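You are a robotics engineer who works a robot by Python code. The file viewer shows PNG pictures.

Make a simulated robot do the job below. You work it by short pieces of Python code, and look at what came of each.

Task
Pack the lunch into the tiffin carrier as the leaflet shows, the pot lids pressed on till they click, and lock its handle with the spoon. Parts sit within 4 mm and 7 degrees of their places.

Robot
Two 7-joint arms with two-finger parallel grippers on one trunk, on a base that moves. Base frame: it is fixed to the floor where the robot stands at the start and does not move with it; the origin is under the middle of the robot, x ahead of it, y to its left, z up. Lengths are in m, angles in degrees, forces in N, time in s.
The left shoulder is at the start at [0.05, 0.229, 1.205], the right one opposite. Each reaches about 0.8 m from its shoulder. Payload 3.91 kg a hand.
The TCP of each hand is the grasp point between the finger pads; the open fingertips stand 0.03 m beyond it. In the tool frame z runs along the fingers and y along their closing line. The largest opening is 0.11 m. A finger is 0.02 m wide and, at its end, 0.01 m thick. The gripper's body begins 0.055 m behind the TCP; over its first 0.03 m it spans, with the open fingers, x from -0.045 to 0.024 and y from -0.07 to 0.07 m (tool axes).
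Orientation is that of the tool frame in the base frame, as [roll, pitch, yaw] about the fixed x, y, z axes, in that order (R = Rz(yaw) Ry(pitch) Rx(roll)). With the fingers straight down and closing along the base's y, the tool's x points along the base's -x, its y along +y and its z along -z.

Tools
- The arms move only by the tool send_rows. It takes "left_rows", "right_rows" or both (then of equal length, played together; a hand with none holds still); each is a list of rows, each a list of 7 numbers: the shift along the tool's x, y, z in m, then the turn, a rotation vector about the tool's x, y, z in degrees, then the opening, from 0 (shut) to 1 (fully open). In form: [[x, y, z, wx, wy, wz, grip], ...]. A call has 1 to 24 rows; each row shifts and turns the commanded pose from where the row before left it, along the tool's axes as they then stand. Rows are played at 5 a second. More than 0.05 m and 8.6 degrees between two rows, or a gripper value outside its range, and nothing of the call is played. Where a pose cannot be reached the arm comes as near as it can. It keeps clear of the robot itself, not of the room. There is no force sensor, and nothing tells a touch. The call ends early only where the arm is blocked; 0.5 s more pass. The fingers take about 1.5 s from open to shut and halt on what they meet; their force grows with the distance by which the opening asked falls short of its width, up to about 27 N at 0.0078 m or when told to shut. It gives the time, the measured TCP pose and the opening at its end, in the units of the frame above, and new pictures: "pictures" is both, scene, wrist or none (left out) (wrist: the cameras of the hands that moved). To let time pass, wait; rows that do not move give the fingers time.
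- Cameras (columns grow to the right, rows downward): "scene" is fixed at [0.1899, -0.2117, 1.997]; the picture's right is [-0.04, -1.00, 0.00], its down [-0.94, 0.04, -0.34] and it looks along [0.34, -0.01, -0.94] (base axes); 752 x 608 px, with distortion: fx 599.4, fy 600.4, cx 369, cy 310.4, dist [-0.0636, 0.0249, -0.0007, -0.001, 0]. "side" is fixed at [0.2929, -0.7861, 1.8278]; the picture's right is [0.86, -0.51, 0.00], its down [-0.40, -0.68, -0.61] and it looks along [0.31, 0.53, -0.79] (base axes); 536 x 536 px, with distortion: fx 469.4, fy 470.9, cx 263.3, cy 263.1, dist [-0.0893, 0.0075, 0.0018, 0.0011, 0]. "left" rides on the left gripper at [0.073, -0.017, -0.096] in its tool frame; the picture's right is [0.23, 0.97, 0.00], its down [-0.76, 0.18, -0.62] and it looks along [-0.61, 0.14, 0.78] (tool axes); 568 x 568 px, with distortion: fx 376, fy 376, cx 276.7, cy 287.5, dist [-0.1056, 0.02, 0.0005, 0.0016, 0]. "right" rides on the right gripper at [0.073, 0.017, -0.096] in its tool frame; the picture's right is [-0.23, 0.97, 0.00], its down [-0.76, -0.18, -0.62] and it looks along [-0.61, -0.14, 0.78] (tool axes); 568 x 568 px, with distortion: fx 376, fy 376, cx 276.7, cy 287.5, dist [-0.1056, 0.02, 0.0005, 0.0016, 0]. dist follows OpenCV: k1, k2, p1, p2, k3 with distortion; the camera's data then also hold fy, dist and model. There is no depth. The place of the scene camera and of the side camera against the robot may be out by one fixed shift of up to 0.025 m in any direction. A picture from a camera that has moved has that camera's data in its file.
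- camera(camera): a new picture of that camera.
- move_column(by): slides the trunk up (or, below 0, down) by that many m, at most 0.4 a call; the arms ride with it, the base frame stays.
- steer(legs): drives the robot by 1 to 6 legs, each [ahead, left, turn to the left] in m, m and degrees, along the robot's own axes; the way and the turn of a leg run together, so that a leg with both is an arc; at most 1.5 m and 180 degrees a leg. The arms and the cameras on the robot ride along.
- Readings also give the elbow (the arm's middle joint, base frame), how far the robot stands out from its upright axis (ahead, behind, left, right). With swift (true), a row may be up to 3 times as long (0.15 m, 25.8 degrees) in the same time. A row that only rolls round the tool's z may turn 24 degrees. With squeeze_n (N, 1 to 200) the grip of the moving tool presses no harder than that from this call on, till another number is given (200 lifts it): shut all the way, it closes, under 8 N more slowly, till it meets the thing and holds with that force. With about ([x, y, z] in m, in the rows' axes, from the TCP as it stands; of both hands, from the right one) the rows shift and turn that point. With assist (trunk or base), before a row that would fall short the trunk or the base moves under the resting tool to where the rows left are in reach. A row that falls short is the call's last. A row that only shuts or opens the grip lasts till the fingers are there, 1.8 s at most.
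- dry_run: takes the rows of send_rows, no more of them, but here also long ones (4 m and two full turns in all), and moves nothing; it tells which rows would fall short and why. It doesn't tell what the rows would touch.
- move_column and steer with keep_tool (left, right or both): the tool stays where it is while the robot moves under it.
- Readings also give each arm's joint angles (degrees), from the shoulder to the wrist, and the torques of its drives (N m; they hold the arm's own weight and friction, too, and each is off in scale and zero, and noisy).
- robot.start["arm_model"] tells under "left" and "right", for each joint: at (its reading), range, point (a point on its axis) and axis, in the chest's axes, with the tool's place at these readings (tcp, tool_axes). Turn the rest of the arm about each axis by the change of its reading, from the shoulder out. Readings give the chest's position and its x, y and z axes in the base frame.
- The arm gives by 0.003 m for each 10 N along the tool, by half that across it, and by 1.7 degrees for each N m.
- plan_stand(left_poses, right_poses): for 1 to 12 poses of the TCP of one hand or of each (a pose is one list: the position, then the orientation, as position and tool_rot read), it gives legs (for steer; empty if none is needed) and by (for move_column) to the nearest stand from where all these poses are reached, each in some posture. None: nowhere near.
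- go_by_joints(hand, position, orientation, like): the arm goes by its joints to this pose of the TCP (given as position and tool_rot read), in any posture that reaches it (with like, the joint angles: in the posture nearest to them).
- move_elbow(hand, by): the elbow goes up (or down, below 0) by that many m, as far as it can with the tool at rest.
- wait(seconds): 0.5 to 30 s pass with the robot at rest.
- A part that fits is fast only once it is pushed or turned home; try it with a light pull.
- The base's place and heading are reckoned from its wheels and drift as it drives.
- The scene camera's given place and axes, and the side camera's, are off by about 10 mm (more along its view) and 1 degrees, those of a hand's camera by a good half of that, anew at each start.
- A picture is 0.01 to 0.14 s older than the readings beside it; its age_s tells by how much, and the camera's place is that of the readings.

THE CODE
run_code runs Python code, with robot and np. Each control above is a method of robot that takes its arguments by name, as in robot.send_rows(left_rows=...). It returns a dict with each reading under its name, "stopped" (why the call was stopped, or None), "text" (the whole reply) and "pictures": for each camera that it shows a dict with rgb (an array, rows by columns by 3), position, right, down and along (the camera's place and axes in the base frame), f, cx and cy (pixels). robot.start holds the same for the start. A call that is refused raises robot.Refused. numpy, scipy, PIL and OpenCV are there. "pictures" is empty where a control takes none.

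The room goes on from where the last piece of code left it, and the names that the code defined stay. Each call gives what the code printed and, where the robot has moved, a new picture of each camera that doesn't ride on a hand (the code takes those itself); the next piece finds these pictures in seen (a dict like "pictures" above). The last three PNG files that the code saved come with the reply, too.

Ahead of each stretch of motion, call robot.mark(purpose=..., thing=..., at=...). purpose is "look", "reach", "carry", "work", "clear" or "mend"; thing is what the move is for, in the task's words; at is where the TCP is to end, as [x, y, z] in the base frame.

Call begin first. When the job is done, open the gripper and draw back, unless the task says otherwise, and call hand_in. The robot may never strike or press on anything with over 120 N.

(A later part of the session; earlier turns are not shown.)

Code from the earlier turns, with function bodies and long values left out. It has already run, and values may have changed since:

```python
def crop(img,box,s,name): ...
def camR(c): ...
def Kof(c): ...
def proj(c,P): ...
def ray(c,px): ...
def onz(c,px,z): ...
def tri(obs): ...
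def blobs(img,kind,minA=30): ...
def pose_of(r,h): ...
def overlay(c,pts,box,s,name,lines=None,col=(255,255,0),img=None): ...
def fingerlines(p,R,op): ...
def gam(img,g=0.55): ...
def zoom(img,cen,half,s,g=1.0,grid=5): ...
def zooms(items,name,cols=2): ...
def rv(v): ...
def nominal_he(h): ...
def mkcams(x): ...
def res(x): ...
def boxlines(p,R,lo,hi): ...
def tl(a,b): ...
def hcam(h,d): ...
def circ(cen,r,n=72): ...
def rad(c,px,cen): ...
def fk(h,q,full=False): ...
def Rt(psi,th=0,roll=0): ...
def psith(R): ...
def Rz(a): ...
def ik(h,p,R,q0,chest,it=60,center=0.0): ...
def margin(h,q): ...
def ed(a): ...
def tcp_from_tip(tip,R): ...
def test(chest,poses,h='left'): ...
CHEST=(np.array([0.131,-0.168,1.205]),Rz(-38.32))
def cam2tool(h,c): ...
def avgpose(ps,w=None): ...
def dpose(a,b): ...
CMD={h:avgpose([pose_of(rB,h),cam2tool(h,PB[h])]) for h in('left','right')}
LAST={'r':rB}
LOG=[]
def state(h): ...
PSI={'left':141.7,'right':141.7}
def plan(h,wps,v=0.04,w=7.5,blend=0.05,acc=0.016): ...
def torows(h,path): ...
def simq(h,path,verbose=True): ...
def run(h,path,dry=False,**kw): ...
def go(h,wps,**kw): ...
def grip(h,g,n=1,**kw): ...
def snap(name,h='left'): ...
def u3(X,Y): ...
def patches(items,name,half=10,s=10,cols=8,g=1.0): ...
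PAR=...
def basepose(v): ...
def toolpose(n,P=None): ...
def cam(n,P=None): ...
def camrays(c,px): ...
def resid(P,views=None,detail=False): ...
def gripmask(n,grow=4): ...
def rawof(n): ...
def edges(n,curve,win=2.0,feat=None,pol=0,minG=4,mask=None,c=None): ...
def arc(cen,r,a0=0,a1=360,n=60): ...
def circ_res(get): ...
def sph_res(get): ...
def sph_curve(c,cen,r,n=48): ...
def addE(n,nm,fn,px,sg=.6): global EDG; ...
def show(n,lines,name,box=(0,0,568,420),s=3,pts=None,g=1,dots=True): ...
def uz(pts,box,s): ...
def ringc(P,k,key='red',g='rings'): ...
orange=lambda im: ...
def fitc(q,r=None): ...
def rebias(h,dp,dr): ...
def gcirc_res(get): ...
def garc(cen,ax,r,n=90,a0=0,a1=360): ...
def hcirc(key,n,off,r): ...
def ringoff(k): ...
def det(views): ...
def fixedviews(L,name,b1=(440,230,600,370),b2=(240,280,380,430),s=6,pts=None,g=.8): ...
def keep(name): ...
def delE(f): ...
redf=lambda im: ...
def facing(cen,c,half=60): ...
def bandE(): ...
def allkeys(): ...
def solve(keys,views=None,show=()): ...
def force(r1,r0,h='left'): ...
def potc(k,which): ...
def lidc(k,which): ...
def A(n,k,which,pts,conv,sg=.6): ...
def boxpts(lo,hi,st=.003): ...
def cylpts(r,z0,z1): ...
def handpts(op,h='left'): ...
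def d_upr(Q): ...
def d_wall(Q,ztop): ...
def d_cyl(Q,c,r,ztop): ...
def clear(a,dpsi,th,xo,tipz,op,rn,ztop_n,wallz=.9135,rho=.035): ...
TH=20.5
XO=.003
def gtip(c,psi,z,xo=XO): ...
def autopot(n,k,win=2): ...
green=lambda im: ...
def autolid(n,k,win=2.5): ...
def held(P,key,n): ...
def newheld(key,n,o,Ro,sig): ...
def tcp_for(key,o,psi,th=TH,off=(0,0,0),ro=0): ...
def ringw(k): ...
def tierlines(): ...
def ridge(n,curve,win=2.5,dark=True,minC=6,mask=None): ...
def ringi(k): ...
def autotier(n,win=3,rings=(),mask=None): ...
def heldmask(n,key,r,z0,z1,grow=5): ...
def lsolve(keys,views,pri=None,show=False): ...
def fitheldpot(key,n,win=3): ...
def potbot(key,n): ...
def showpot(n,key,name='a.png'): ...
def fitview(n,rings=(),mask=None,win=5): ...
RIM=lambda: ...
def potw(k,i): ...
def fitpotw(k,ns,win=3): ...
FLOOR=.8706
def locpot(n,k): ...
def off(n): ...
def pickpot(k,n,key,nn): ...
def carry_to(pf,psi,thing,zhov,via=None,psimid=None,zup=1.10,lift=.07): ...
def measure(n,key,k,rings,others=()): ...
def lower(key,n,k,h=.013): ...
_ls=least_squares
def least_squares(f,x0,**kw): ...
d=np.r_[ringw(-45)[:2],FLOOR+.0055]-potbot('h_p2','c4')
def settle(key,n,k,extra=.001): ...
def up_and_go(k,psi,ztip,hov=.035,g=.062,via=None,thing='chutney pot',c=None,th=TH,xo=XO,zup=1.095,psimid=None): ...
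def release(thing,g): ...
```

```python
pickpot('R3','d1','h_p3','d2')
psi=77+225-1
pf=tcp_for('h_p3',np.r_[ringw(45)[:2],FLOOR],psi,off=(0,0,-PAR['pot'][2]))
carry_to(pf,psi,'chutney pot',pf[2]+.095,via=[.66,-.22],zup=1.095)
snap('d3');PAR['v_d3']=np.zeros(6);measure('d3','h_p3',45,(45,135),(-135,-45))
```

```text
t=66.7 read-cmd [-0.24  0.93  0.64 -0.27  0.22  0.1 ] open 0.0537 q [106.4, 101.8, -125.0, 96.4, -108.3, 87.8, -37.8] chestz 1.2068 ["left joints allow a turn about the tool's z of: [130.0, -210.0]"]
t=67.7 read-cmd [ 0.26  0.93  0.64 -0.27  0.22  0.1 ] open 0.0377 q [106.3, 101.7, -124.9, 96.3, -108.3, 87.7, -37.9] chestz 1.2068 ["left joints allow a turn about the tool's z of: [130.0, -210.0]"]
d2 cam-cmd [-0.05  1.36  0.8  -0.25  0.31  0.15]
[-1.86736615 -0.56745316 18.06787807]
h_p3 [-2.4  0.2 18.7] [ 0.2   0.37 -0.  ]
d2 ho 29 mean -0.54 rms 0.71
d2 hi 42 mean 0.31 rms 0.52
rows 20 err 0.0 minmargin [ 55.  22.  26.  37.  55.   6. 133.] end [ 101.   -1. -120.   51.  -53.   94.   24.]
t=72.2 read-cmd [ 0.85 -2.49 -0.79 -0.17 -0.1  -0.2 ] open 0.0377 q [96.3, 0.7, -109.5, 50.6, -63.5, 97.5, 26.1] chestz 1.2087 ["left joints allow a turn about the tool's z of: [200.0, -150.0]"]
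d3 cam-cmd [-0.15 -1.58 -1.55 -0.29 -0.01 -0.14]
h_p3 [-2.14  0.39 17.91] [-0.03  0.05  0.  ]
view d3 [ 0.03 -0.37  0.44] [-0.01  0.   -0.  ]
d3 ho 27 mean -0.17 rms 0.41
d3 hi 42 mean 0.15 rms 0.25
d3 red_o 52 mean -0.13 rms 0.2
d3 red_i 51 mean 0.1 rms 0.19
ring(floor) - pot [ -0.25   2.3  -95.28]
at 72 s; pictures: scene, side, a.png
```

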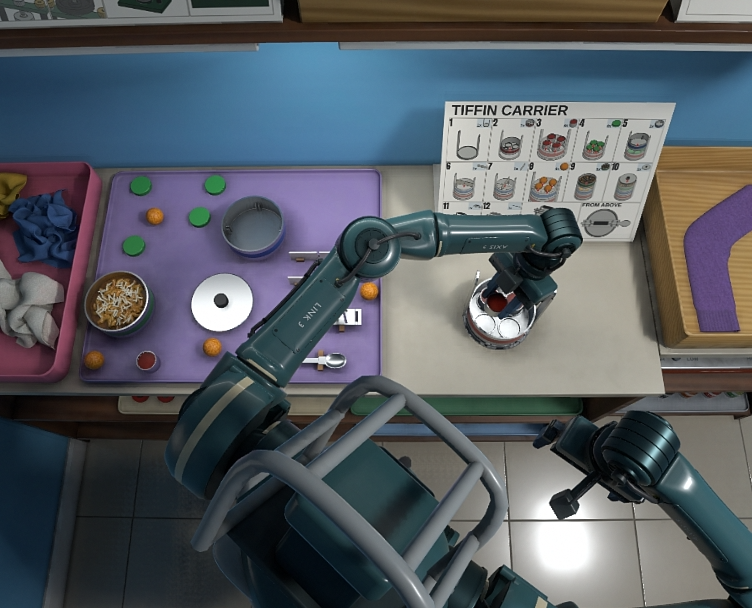

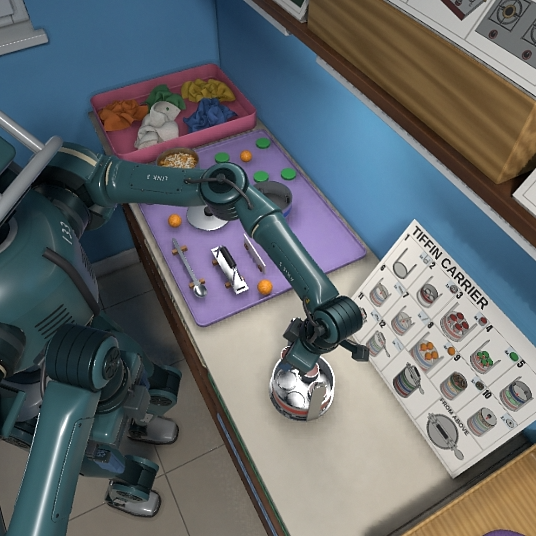

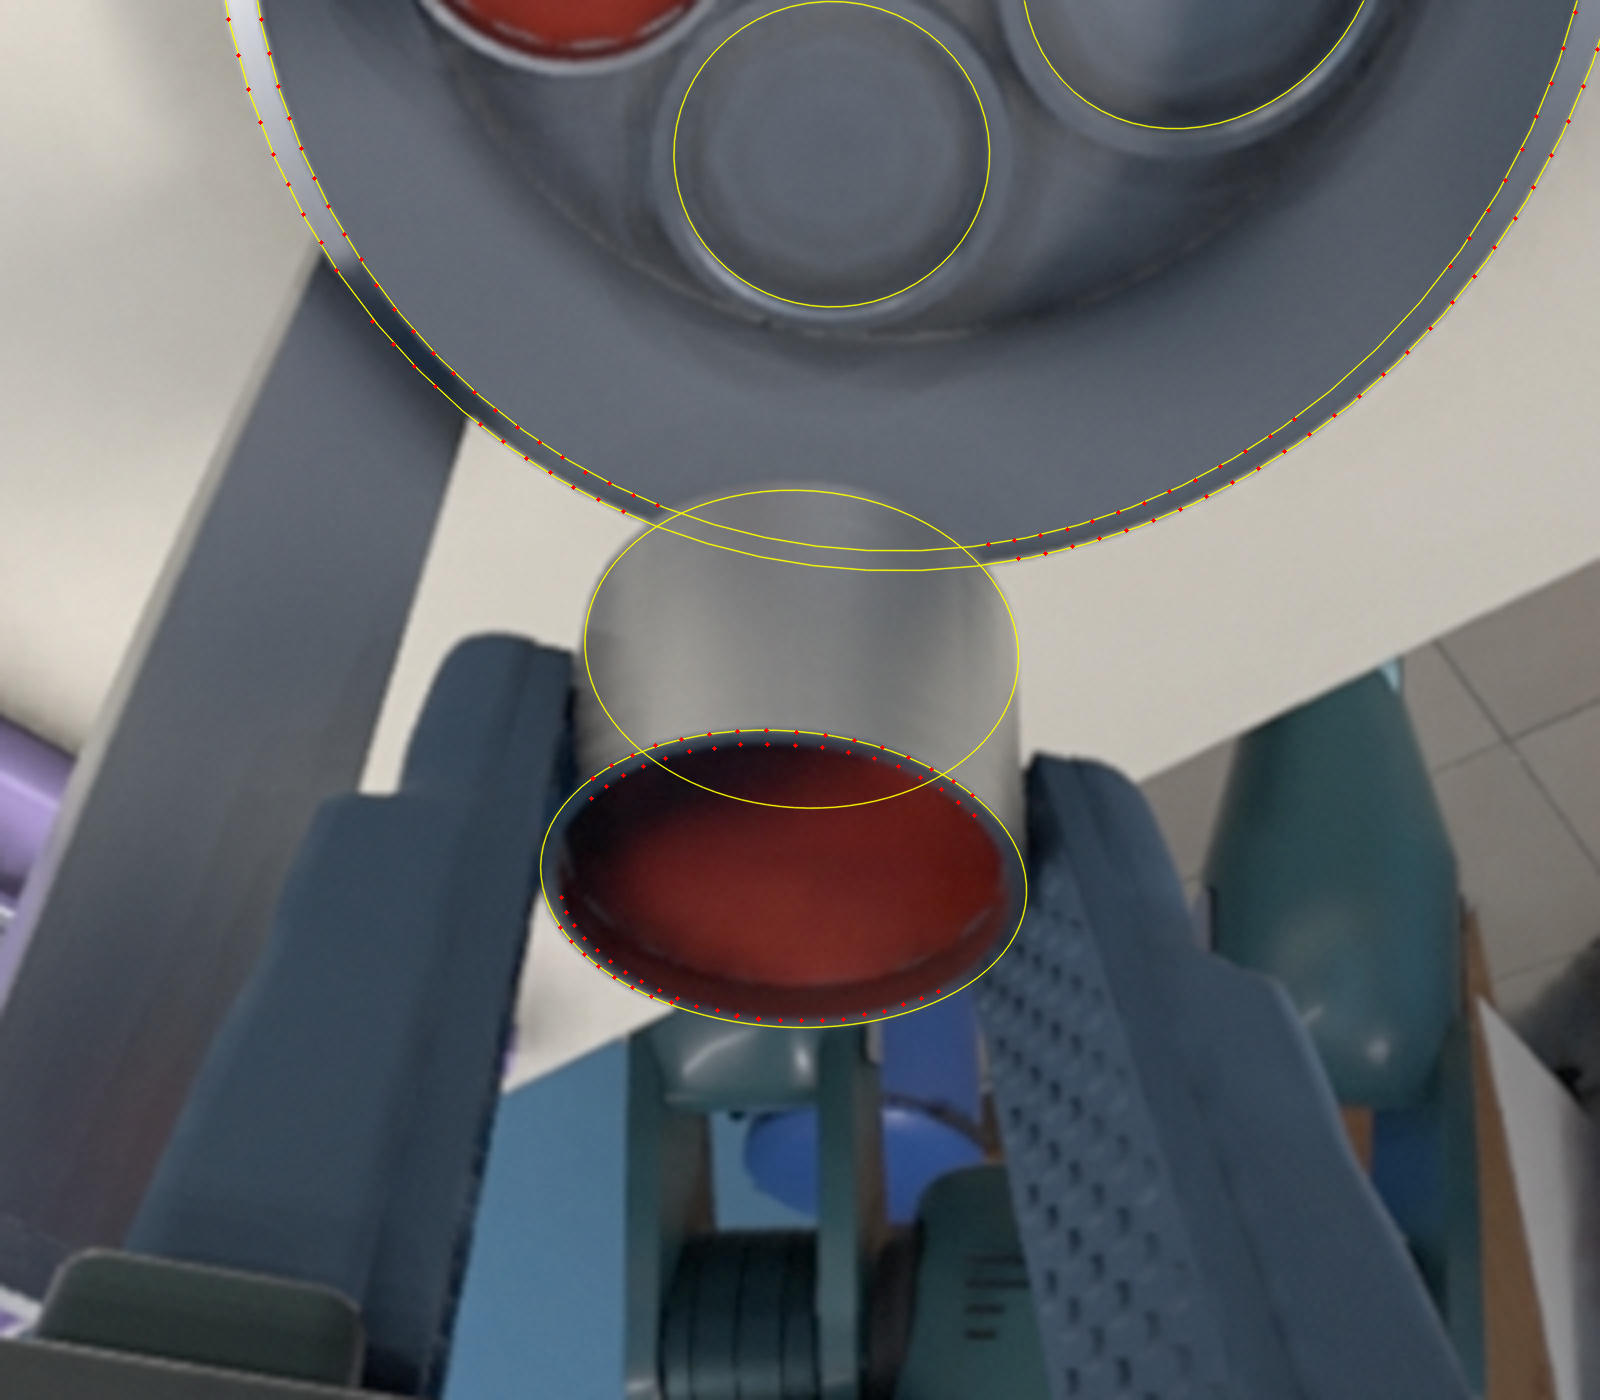

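```python
def place_pot(key,n0,k,rings,others,pre):
    lower(key,n0,k,.011);n=pre+'4';snap(n);measure(n,key,k,rings,others)
    e=np.r_[ringw(k)[:2],FLOOR]-potbot(key,n)
    if np.abs(e[:2]).max()>.0035: return
    if np.hypot(*e[:2])>.0006:
        go('left',[dict(d=e+[0,0,.0052],v=.005)]);n=pre+'5';snap(n);measure(n,key,k,rings,others)
        e=np.r_[ringw(k)[:2],FLOOR]-potbot(key,n)
        if np.hypot(*e[:2])>.0013: return
    settle(key,n,k);n=pre+'6';snap(n);measure(n,key,k,rings,others);PAR['pw_%d'%k]=held(PAR,key,n)[0]
place_pot('h_p3','d3',45,(135,),(-135,-45),'d')
print(LAST['r']['left_elbow'])
```

```text
t=73.7 read-cmd [-0.6  -1.79 -0.22 -0.09 -0.05 -0.2 ] open 0.0377 q [87.8, -0.8, -112.3, 47.3, -67.4, 90.7, 24.3] chestz 1.2087 ["left joints allow a turn about the tool's z of: [190.0, -150.0]"]
F [ 0.7  0.9 -0.1]
d4 cam-cmd [-0.19 -0.23 -1.83 -0.17 -0.02 -0.07]
h_p3 [-2.07  0.25 17.73] [ 0.05 -0.06 -0.  ]
view d4 [-0.53 -0.12  0.31] [ 0.    0.01 -0.  ]
d4 ho 15 mean 0.06 rms 0.23
d4 hi 43 mean 0.02 rms 0.19
d4 red_o 51 mean -0.11 rms 0.25
d4 red_i 48 mean 0.1 rms 0.21
ring(floor) - pot [  0.89  -1.   -11.14]
t=74.4 read-cmd [ 0.21 -0.39  1.62 -0.12 -0.18 -0.23] open 0.0377 q [87.1, -1.4, -112.5, 45.7, -67.7, 90.6, 23.4] chestz 1.2087 ["left joints allow a turn about the tool's z of: [190.0, -150.0]"]
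d5 cam-cmd [ 1.56 -0.7   0.99 -0.22 -0.06 -0.14]
h_p3 [-2.08  0.3  17.8 ] [ 0.02 -0.03 -0.  ]
view d5 [-0.04 -0.45  0.04] [ 0.    0.01 -0.  ]
d5 ho 17 mean -0.02 rms 0.15
d5 hi 39 mean 0.08 rms 0.18
d5 red_o 49 mean -0.07 rms 0.21
d5 red_i 51 mean 0.06 rms 0.19
ring(floor) - pot [-1.33  0.05 -6.4 ]
[0.5372, -0.2308, 1.1834]
at 74 s; pictures: scene, side, a.png
```

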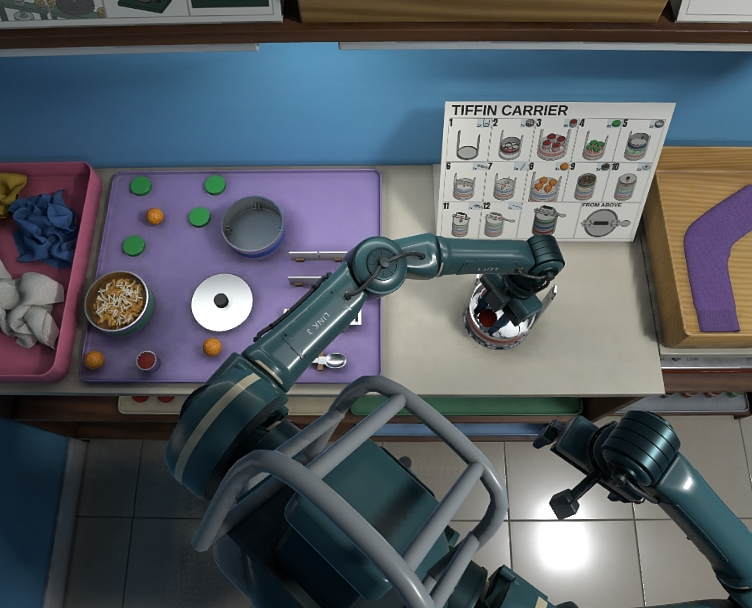

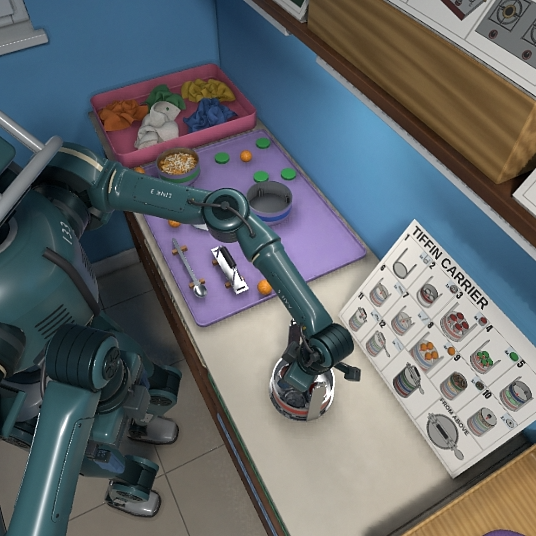

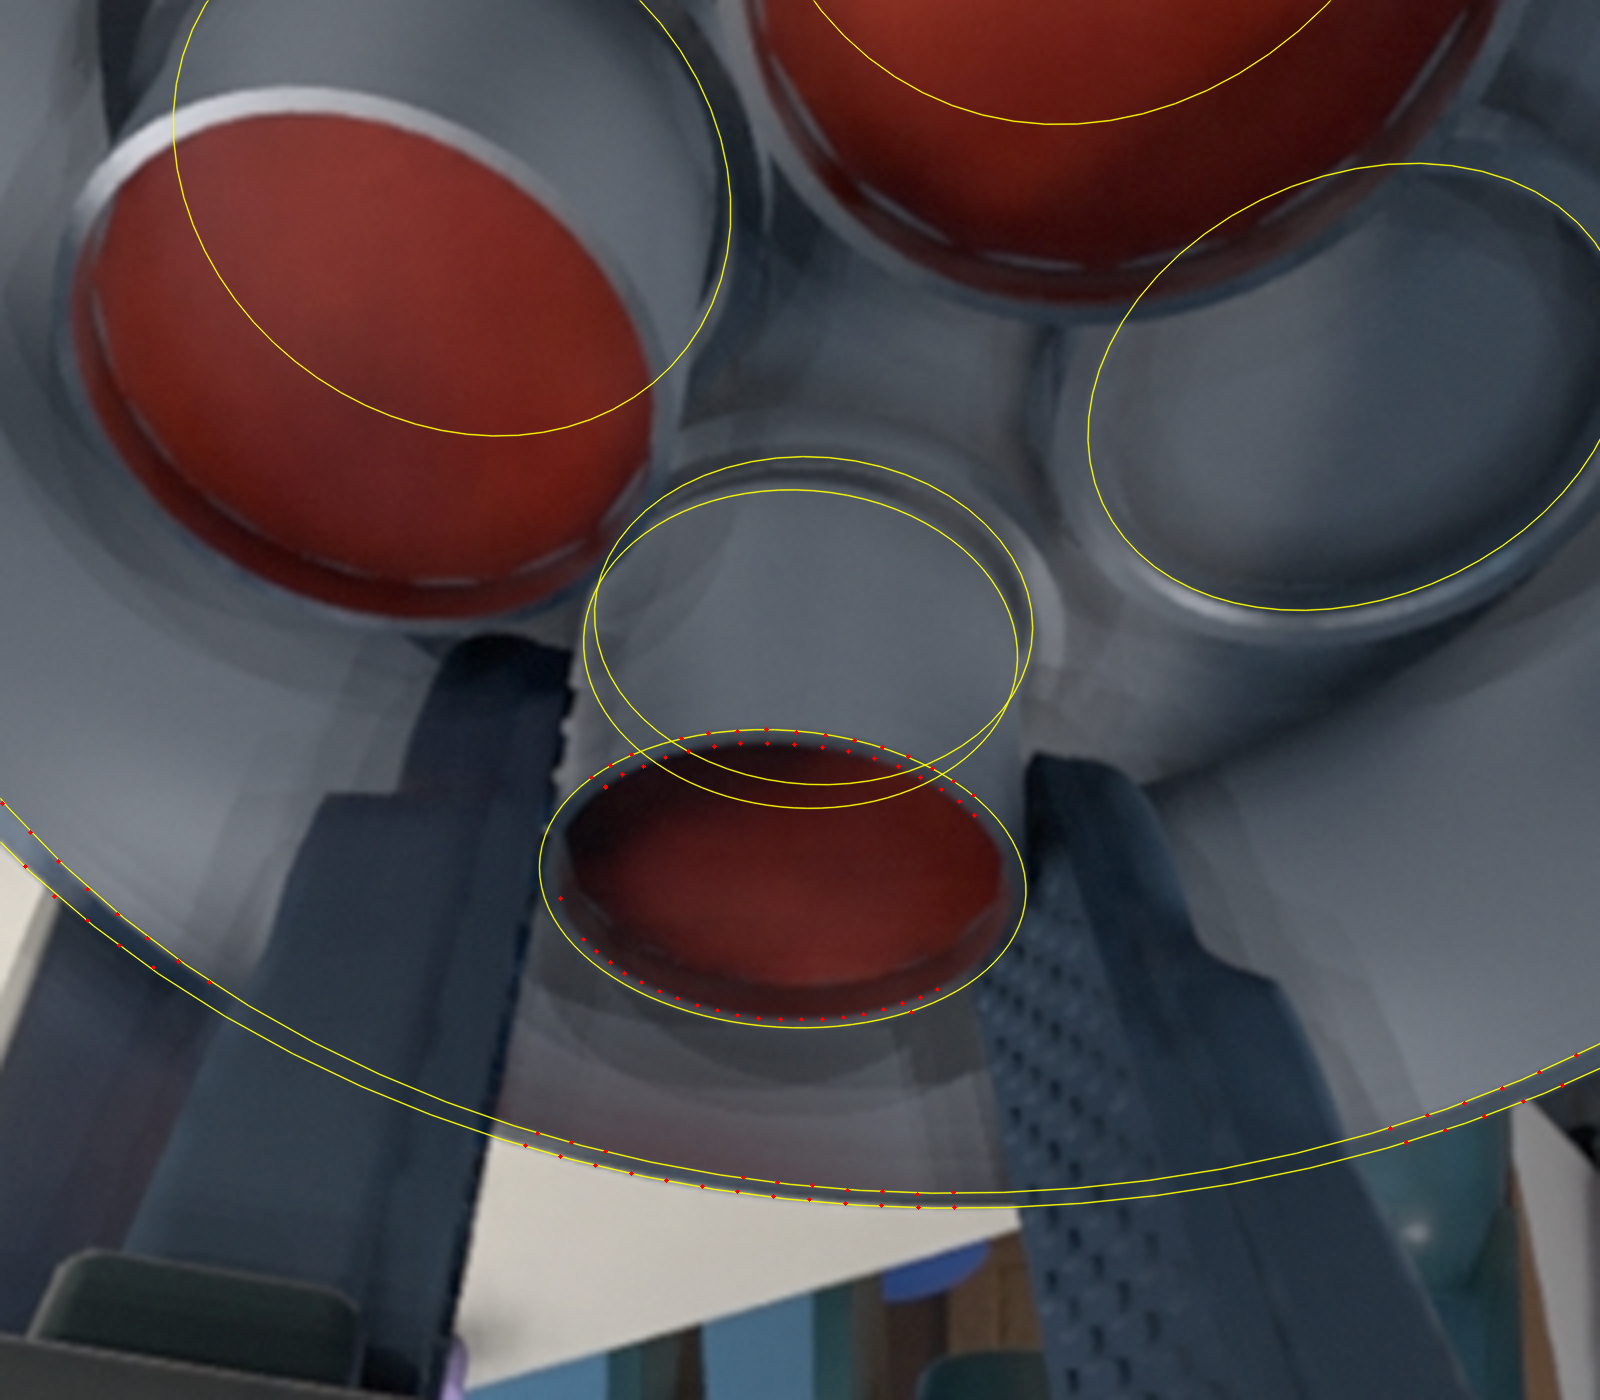

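```python
d=np.r_[ringw(45)[:2],FLOOR-.001]-potbot('h_p3','d5');d[:2]*=.65
go('left',[dict(d=d,v=.003)]);print('F',force(LOG[-1][2],LOG[-2][2]))
snap('d6');measure('d6','h_p3',45,(135,),(-135,-45));PAR['pw_45']=held(PAR,'h_p3','d6')[0]
fitpotw(-45,['d4','d5','d6'])
```

```text
t=75.5 read-cmd [-0.33 -0.92  3.32 -0.05  0.08  0.24] open 0.0377 q [86.2, -2.0, -112.6, 44.6, -67.8, 90.4, 23.2] chestz 1.2088 ["left joints allow a turn about the tool's z of: [190.0, -150.0]"]
F [-0.3  1.   3.3]
d6 cam-cmd [ 1.24 -1.27  2.72 -0.14  0.03  0.14]
h_p3 [-2.12  0.32 17.86] [ 0.03 -0.02 -0.  ]
view d6 [-0.31 -0.25 -0.31] [ 0.    0.01 -0.  ]
d6 ho 16 mean -0.05 rms 0.16
d6 hi 34 mean 0.09 rms 0.17
d6 red_o 39 mean -0.08 rms 0.18
d6 red_i 50 mean 0.08 rms 0.18
ring(floor) - pot [0.25 0.12 0.23]
pot -45 [ 0.5976 -0.4624  0.897 ] off ring [0.61 0.19]
at 75 s; pictures: scene, side, a.png
```

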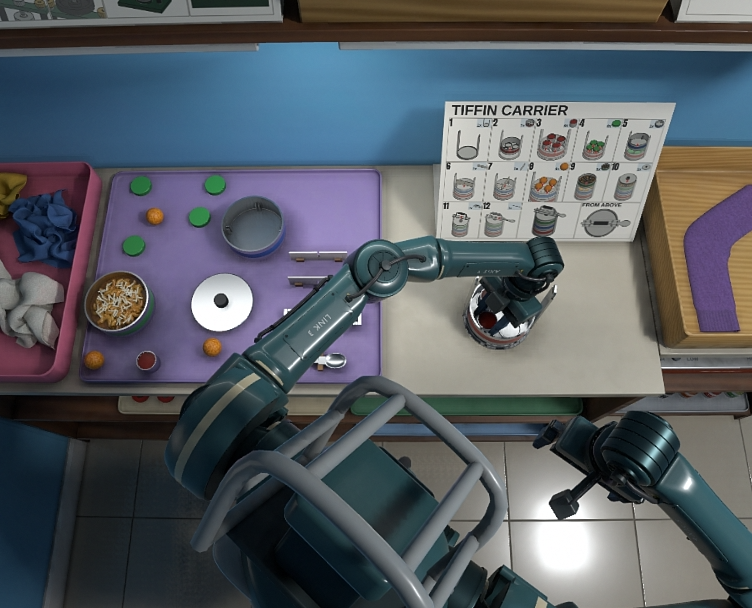

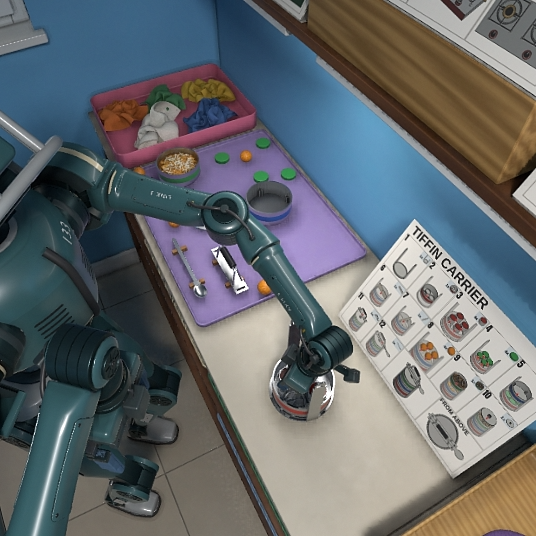

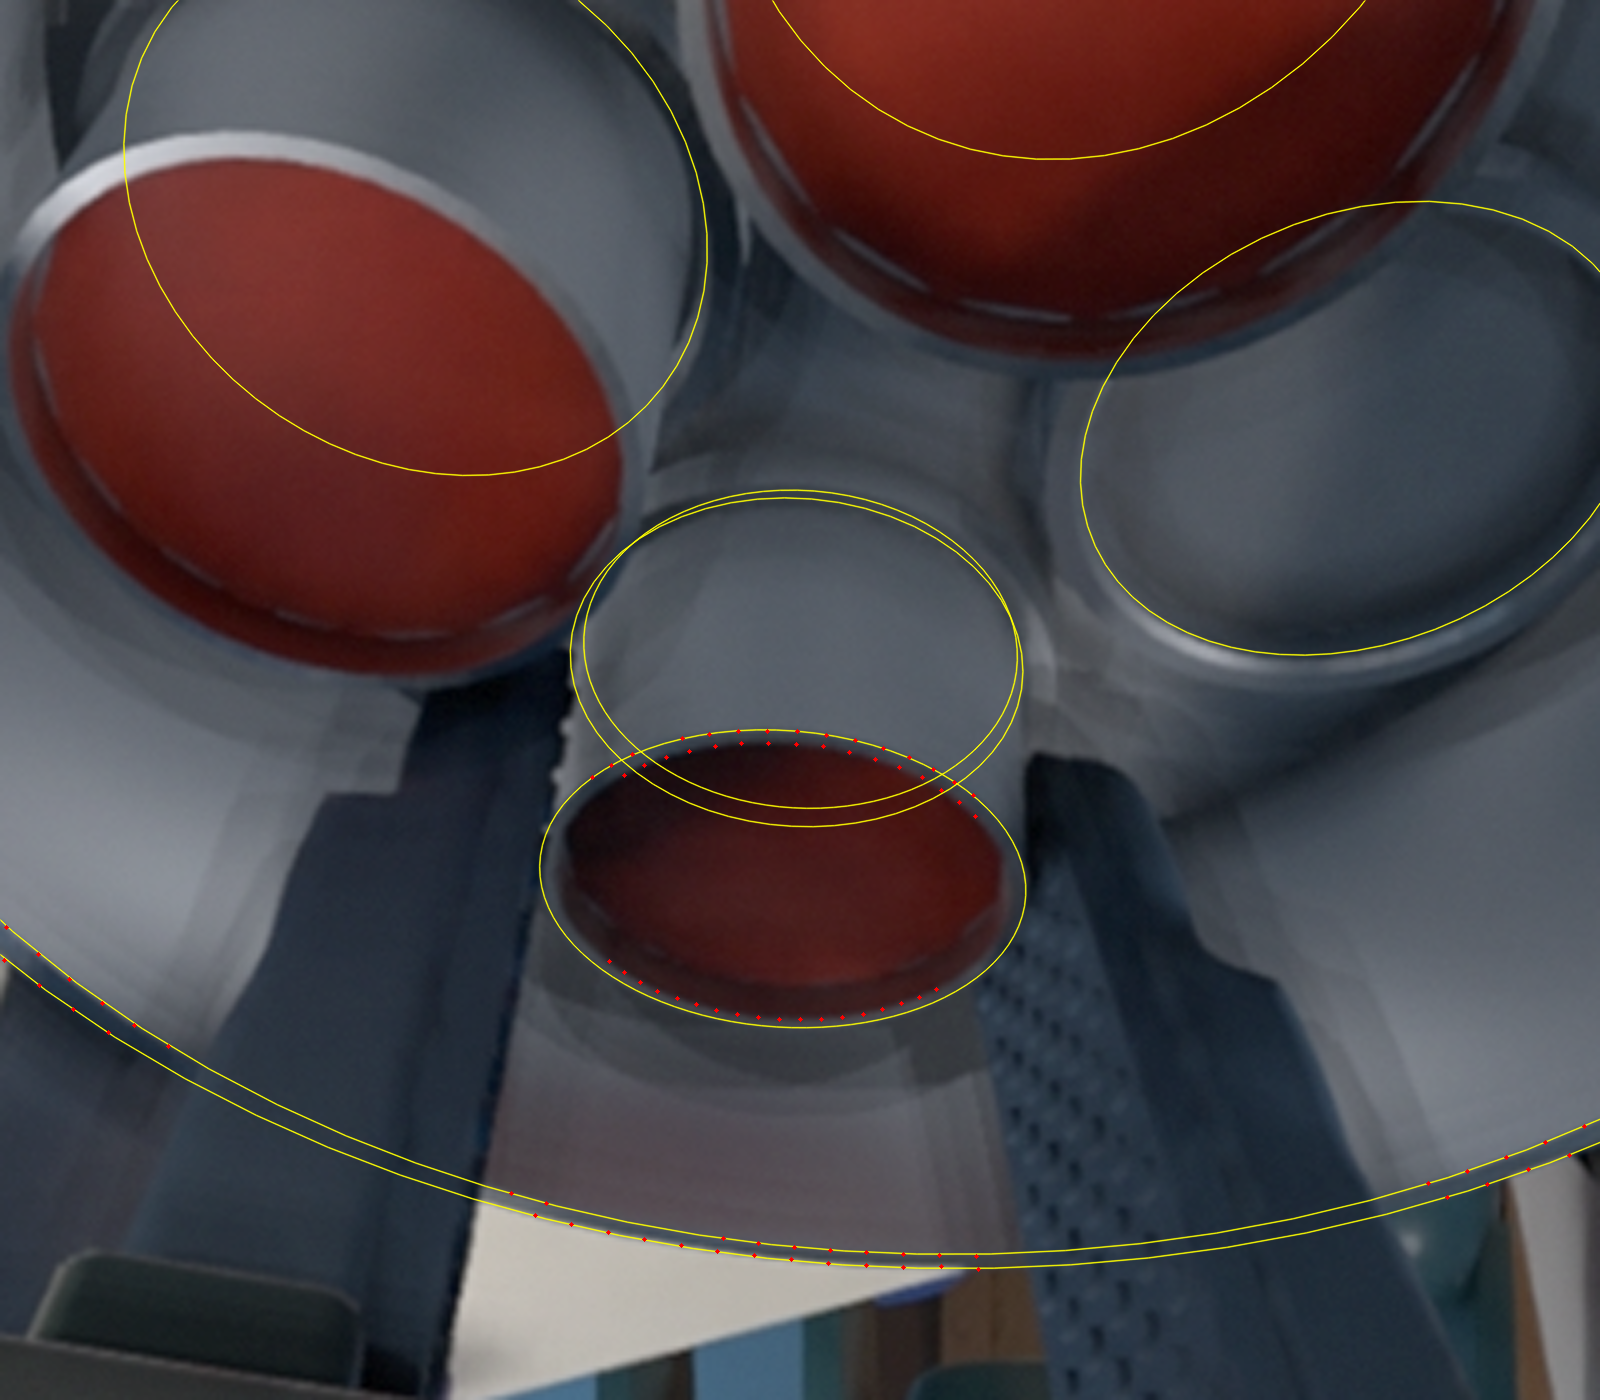

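```python
release('chutney pot',.0445)
p0=CMD['left'][0].copy()
pe=tcp_from_tip(gtip(PAR['q_R4'],350,.878),Rt(350,TH))
wps=[dict(p=np.r_[p0[:2],p0[2]+.03],v=.022),dict(p=np.r_[p0[:2],1.092],v=.04,b=.018),dict(p=[.58,-.30,1.092],psi=315,g=.062,b=.06),dict(p=[.59,-.02,1.02],psi=338,b=.1),dict(p=pe+[0,0,.085],psi=350,b=.04),dict(p=pe+[0,0,.035],v=.025)]
path=plan('left',wps,v=.047,w=8.3,acc=.02);q=simq('left',path);print(q[::2].round(0));run('left',path,dry=True)
```

```text
t=76.0 read-cmd [-0.43 -1.82  0.42 -0.05  0.08  0.24] open 0.0445 q [86.1, -1.9, -112.7, 44.6, -67.8, 90.3, 23.3] chestz 1.2087 ["left joints allow a turn about the tool's z of: [190.0, -150.0]"]
rows 22 err 0.0 minmargin [ 44.  10.  20.  18.  70.   2. 122.] end [  89.  136. -107.  118.  -94.   94.   12.]
[[  89.   -1. -112.   47.  -67.   92.   24.]
 [  97.    1. -110.   51.  -63.   97.   26.]
 [ 105.    1. -109.   51.  -57.  104.   26.]
 [ 111.   20. -112.   76.  -54.   98.   38.]
 [ 116.   37. -117.   94.  -55.   94.   45.]
 [ 121.   54. -122.  108.  -60.   92.   49.]
 [ 124.   74. -126.  117.  -68.   96.   50.]
 [ 126.   96. -125.  122.  -78.  107.   46.]
 [ 111.  115. -108.  126.  -85.  113.   36.]
 [  96.  130.  -98.  124.  -88.  108.   21.]
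 [  90.  137. -103.  119.  -93.   99.   11.]]
every row is in reach
at 76 s; pictures: scene, side
```

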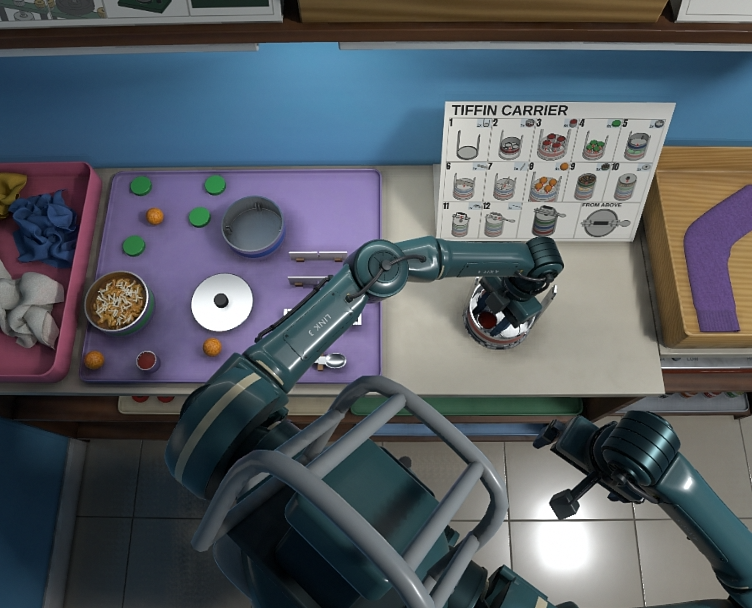

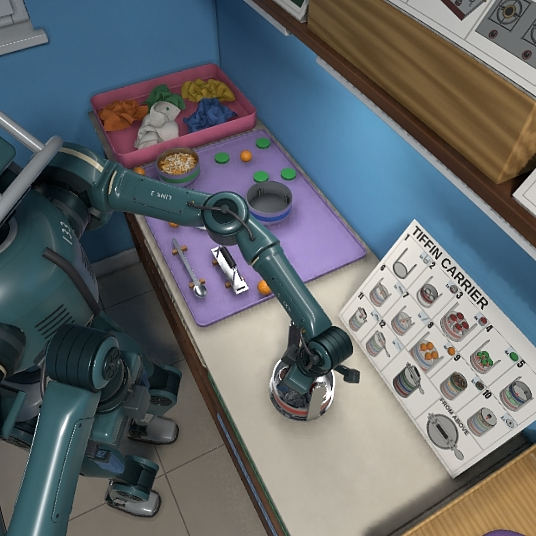

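```python
robot.mark(purpose='reach',thing='chutney pot',at=list(map(float,pe)))
run('left',path)
snap('e1');locpot('e1','R4')
show('e1',[arc(*potc('R4',w)(PAR)) for w in'oib'],'a.png',s=2)
```

```text
t=80.9 read-cmd [-1.2  -3.01  2.3  -0.18  0.03 -0.03] open 0.0618 q [80.2, 133.9, -104.6, 118.7, -89.8, 88.0, 12.0] chestz 1.2068 ["left joints allow a turn about the tool's z of: [180.0, -160.0]"]
e1 cam-cmd [-0.46 -3.63  2.01 -0.16  0.15 -0.16]
R4 [0.4916 0.216 ] moved [-1.3  2. ]
e1 R4i 39 mean -0.21 rms 0.27
at 81 s; pictures: scene, side, a.png
```

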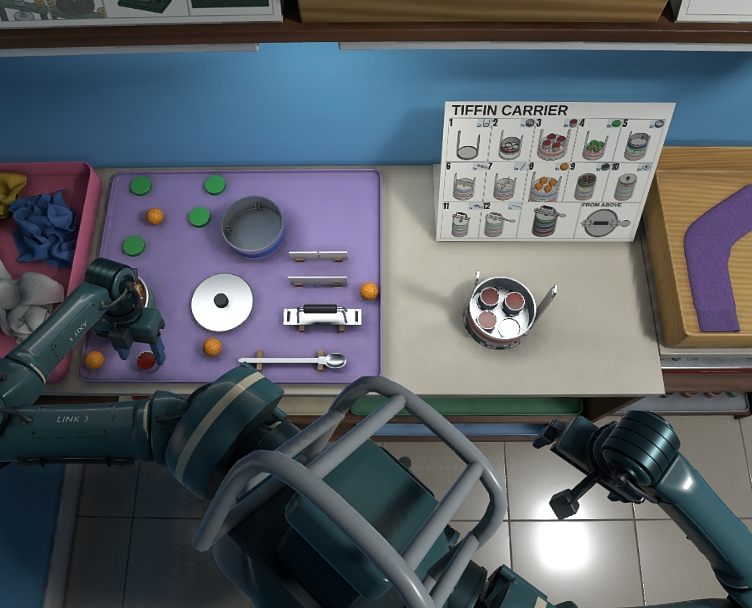

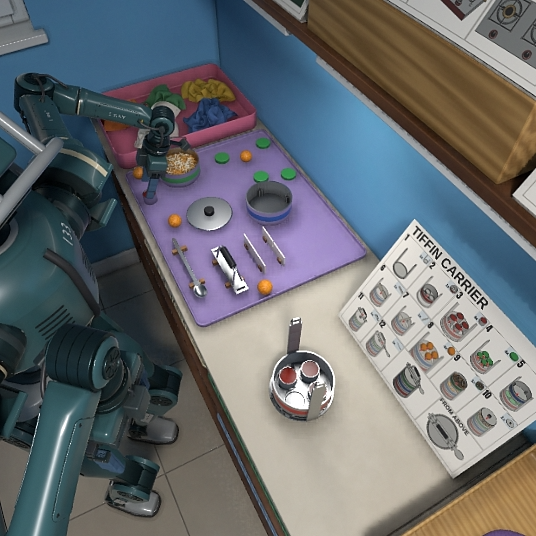

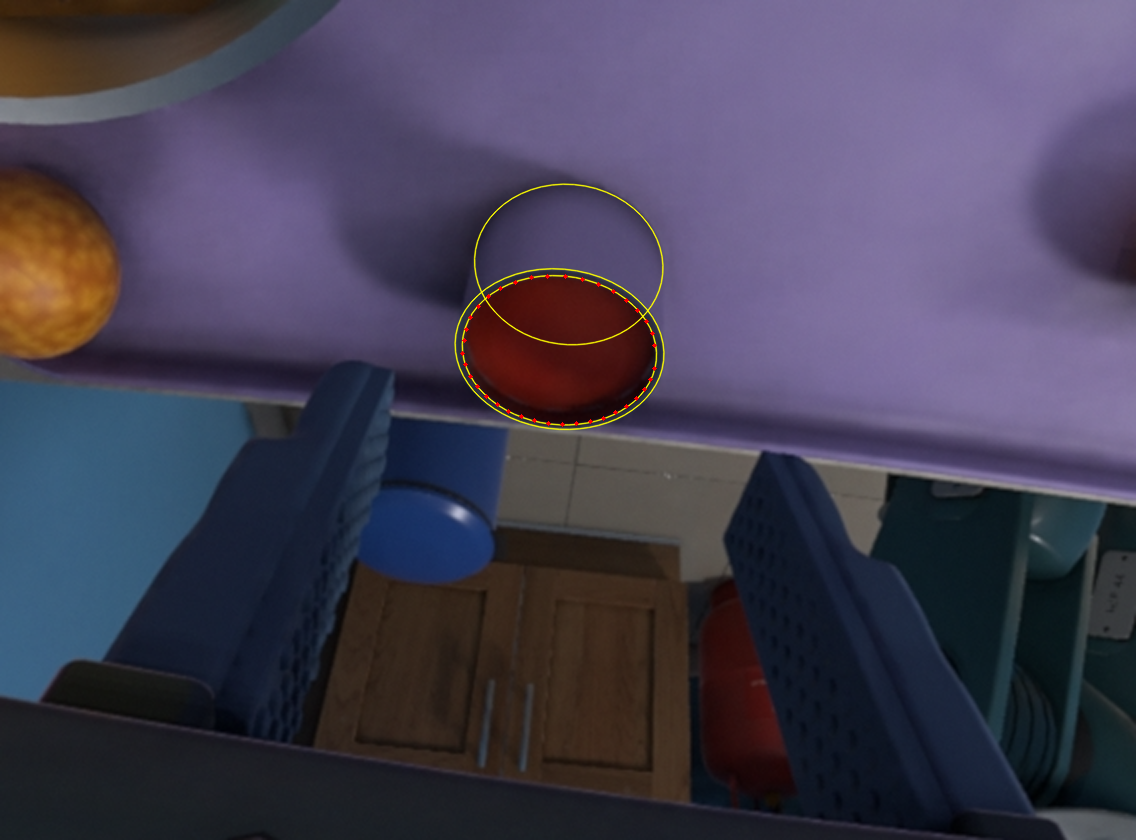

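```python
pickpot('R4','e1','h_p4','e2')
psi=77+315+1
pf=tcp_for('h_p4',np.r_[ringw(135)[:2],FLOOR],psi,off=(0,0,-PAR['pot'][2]))
robot.mark(purpose='carry',thing='chutney pot',at=list(map(float,pf)))
path=plan('left',[dict(d=[0,0,.065],v=.03),dict(p=[.58,-.02,1.03],psi=365,b=.1),dict(p=[.54,-.30,1.105],psi=385,b=.06),dict(p=np.r_[pf[:2],1.10],psi=psi,b=.025),dict(p=pf+[0,0,.095],v=.03)],v=.047,w=8.3,acc=.02)
simq('left',path);run('left',path,dry=True);run('left',path)
snap('e3');PAR['v_e3']=np.zeros(6);measure('e3','h_p4',135,(135,),(-135,-45,45))
```

```text
t=82.4 read-cmd [-0.19 -1.27  1.44 -0.12  0.43  0.37] open 0.0541 q [82.4, 131.3, -112.7, 115.2, -93.0, 82.5, 12.0] chestz 1.2089 ["left joints allow a turn about the tool's z of: [180.0, -160.0]"]
t=83.4 read-cmd [-0.19 -1.17  1.54 -0.12  0.43  0.37] open 0.0378 q [82.4, 131.3, -112.6, 115.2, -93.0, 82.5, 12.0] chestz 1.2089 ["left joints allow a turn about the tool's z of: [180.0, -160.0]"]
e2 cam-cmd [-0.85 -3.25  0.7  -0.09  0.23  0.3 ]
[-2.01893142  0.70926181 16.11125772]
h_p4 [-2.67  0.15 16.97] [ 0.11  0.5  -0.  ]
e2 ho 28 mean -0.52 rms 0.84
e2 hi 42 mean 0.2 rms 0.32
rows 21 err 0.0 minmargin [78. 13. 40. 19. 73. 19. 44.] end [ 84.  15. -85.  69. -79.  80. 123.]
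every row is in reach
t=88.2 read-cmd [-0.2  -3.35 -0.78 -0.13  0.03  0.14] open 0.0378 q [86.1, 14.9, -87.8, 68.1, -76.8, 78.1, 122.8] chestz 1.207 ["left joints allow a turn about the tool's z of: [290.0, -50.0]"]
e3 cam-cmd [ 0.96 -2.73 -0.75 -0.11 -0.11  0.26]
h_p4 [-2.56  0.23 17.15] [ 0.16  0.64 -0.  ]
view e3 [ 0.06  0.1  -0.3 ] [ 0. -0. -0.]
e3 ho 29 mean -0.36 rms 0.67
e3 hi 42 mean 0.06 rms 0.44
e3 red_o 52 mean 0.07 rms 0.16
e3 red_i 55 mean -0.06 rms 0.24
e3 ri135 12 mean -0.22 rms 0.38
ring(floor) - pot [ -0.46   1.99 -93.98]
at 88 s; pictures: scene, side, a.png
```

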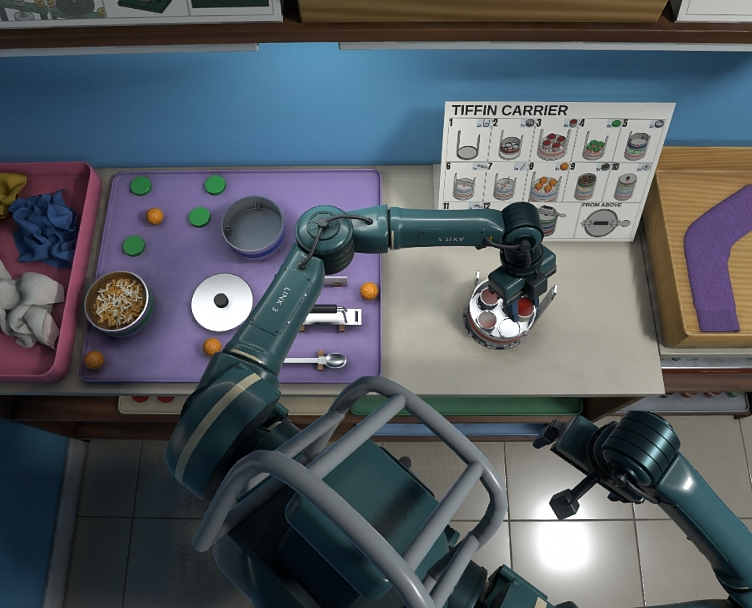

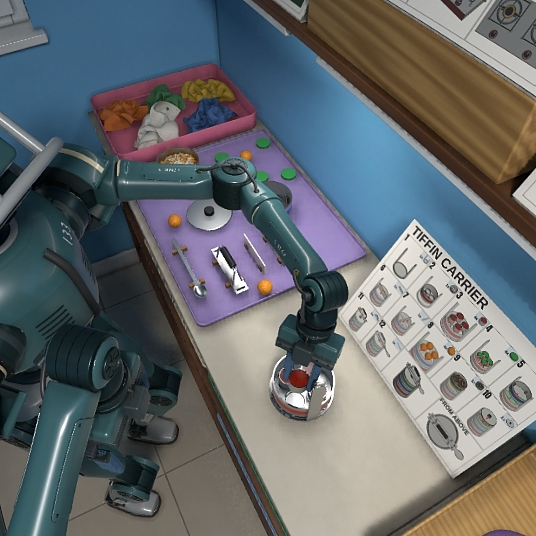

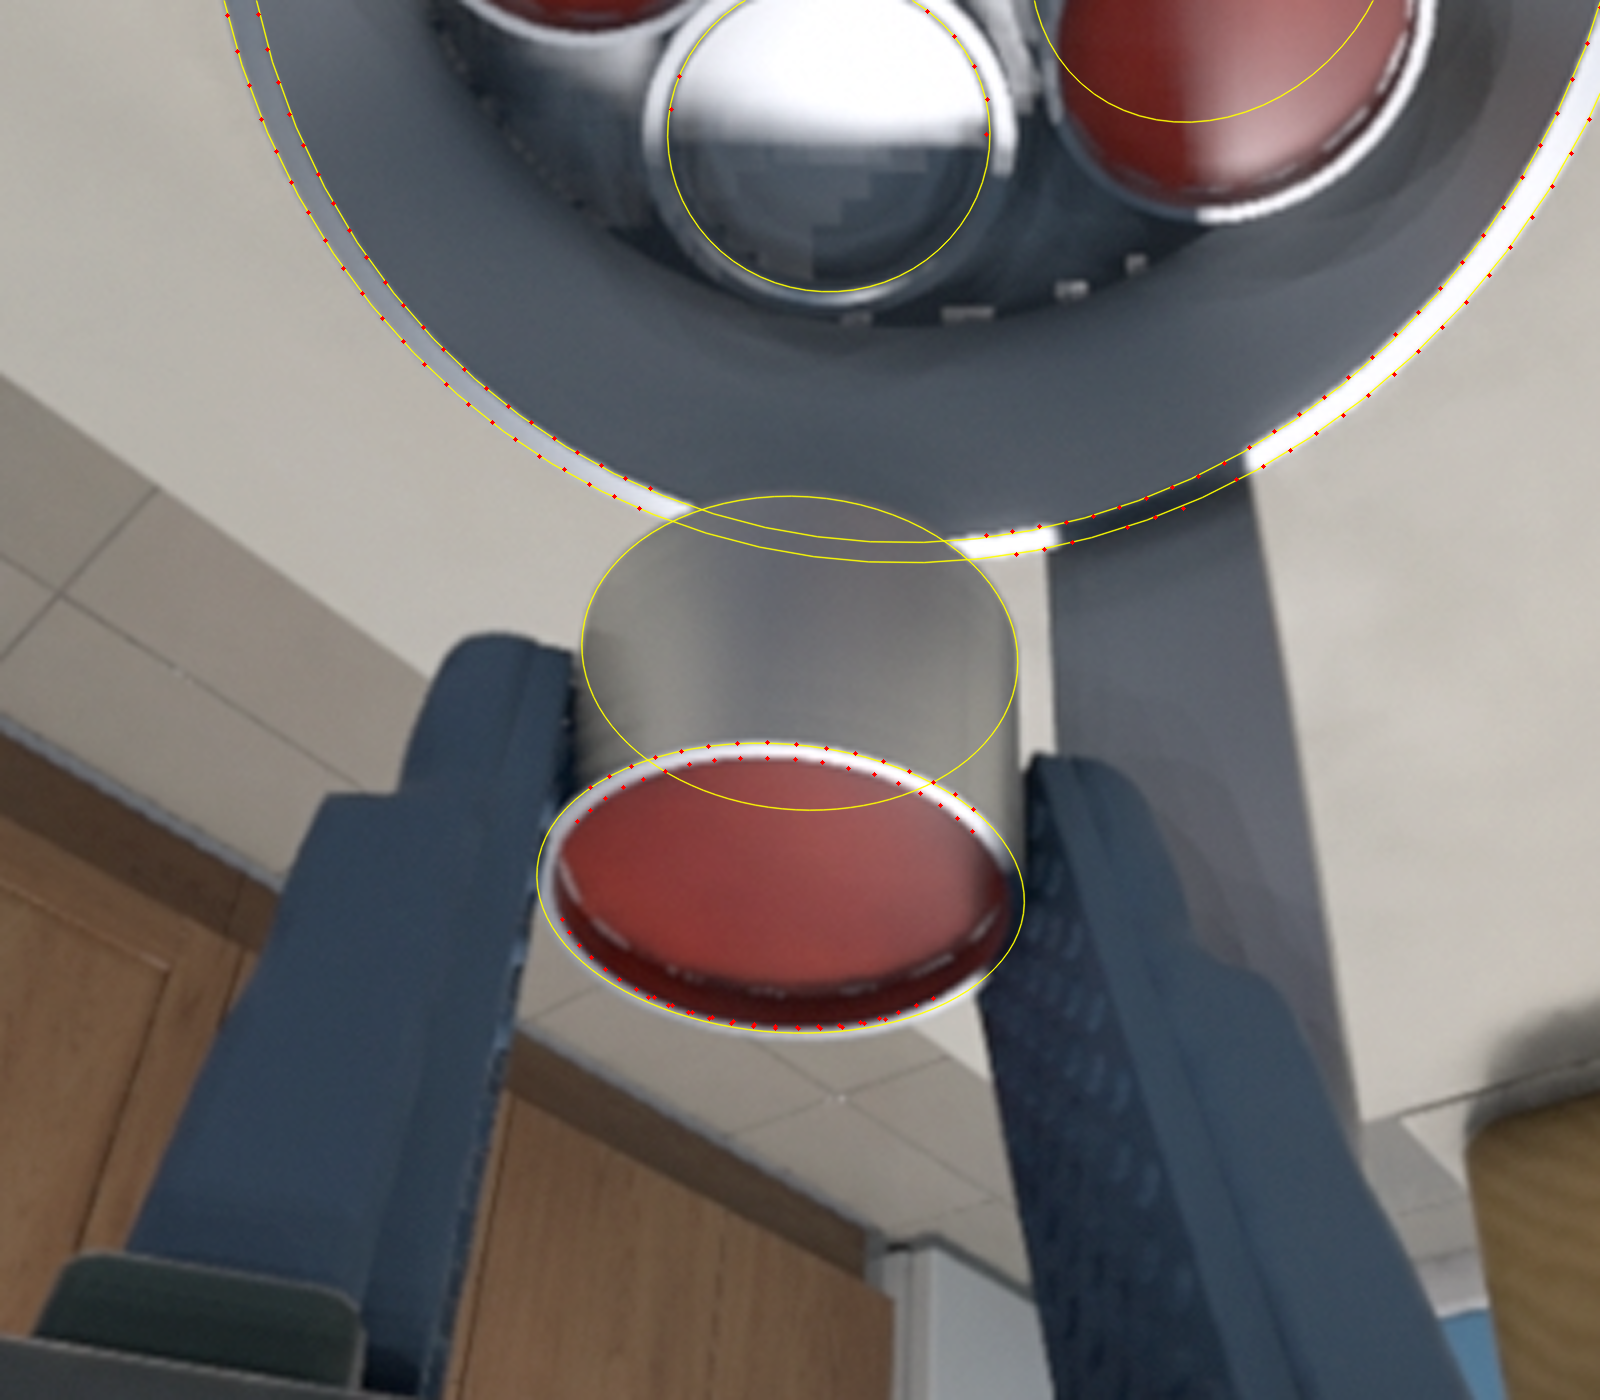

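```python
def fitheldpot(key,n,win=3):
    for it in range(3):
        for w,i in(('o',0),('i',1)):
            g=hcirc(key,n,[0,0,0],lambda P,i=i:P['pot'][i]);cen,ax,r_=g(PAR);a=facing(cen,cam(n),0)[0]
            cv=garc(cen,ax,r_,60) if w=='i' else garc(cen,ax,r_,24,a-100,a+100)
            addE(n,'h'+w,gcirc_res(g),edges(n,cv,win if it==0 else 1.5,*((redf,) if w=='i' else ())))
        lsolve([key],[n])
    print(key,(PAR[key][:3]*1000).round(2),np.degrees(PAR[key][3:]).round(2))
measure('e3','h_p4',135,(135,),(-135,-45,45))
print(LAST['r']['left_elbow'])
def forearm_clear(path):
    q=simq('left',path,False)[-1];_,_,pts,_=fk('left',q,True);pts=pts@CHEST[1].T+CHEST[0];E,Wr=pts[3],pts[5];out=[]
    for U in(PAR['P_uL'],PAR['P_uR']):
        t=np.clip((U-Wr)@(E-Wr)/np.sum((E-Wr)**2),0,1);out.append(np.linalg.norm(Wr+t*(E-Wr)-U))
    print('elbow',E.round(3),'wrist',Wr.round(3),'axis-to-tips',np.round(out,3))
forearm_clear(plan('left',[dict(d=[0,0,-.095])]))
```

```text
h_p4 [-2.46  0.22 16.76] [ 0.08  0.2  -0.  ]
view e3 [ 0.06  0.1  -0.3 ] [ 0.  0. -0.]
e3 ho 11 mean 0.11 rms 0.13
e3 hi 42 mean -0.29 rms 0.33
e3 red_o 52 mean 0.07 rms 0.16
e3 red_i 56 mean -0.07 rms 0.25
e3 ri135 12 mean -0.22 rms 0.38
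ring(floor) - pot [ -0.5    2.   -94.31]
[0.5877, -0.1609, 1.1886]
elbow [ 0.58  -0.163  1.139] wrist [ 0.6   -0.459  1.09 ] axis-to-tips [0.054 0.11 ]
at 88 s; pictures: a.png
```

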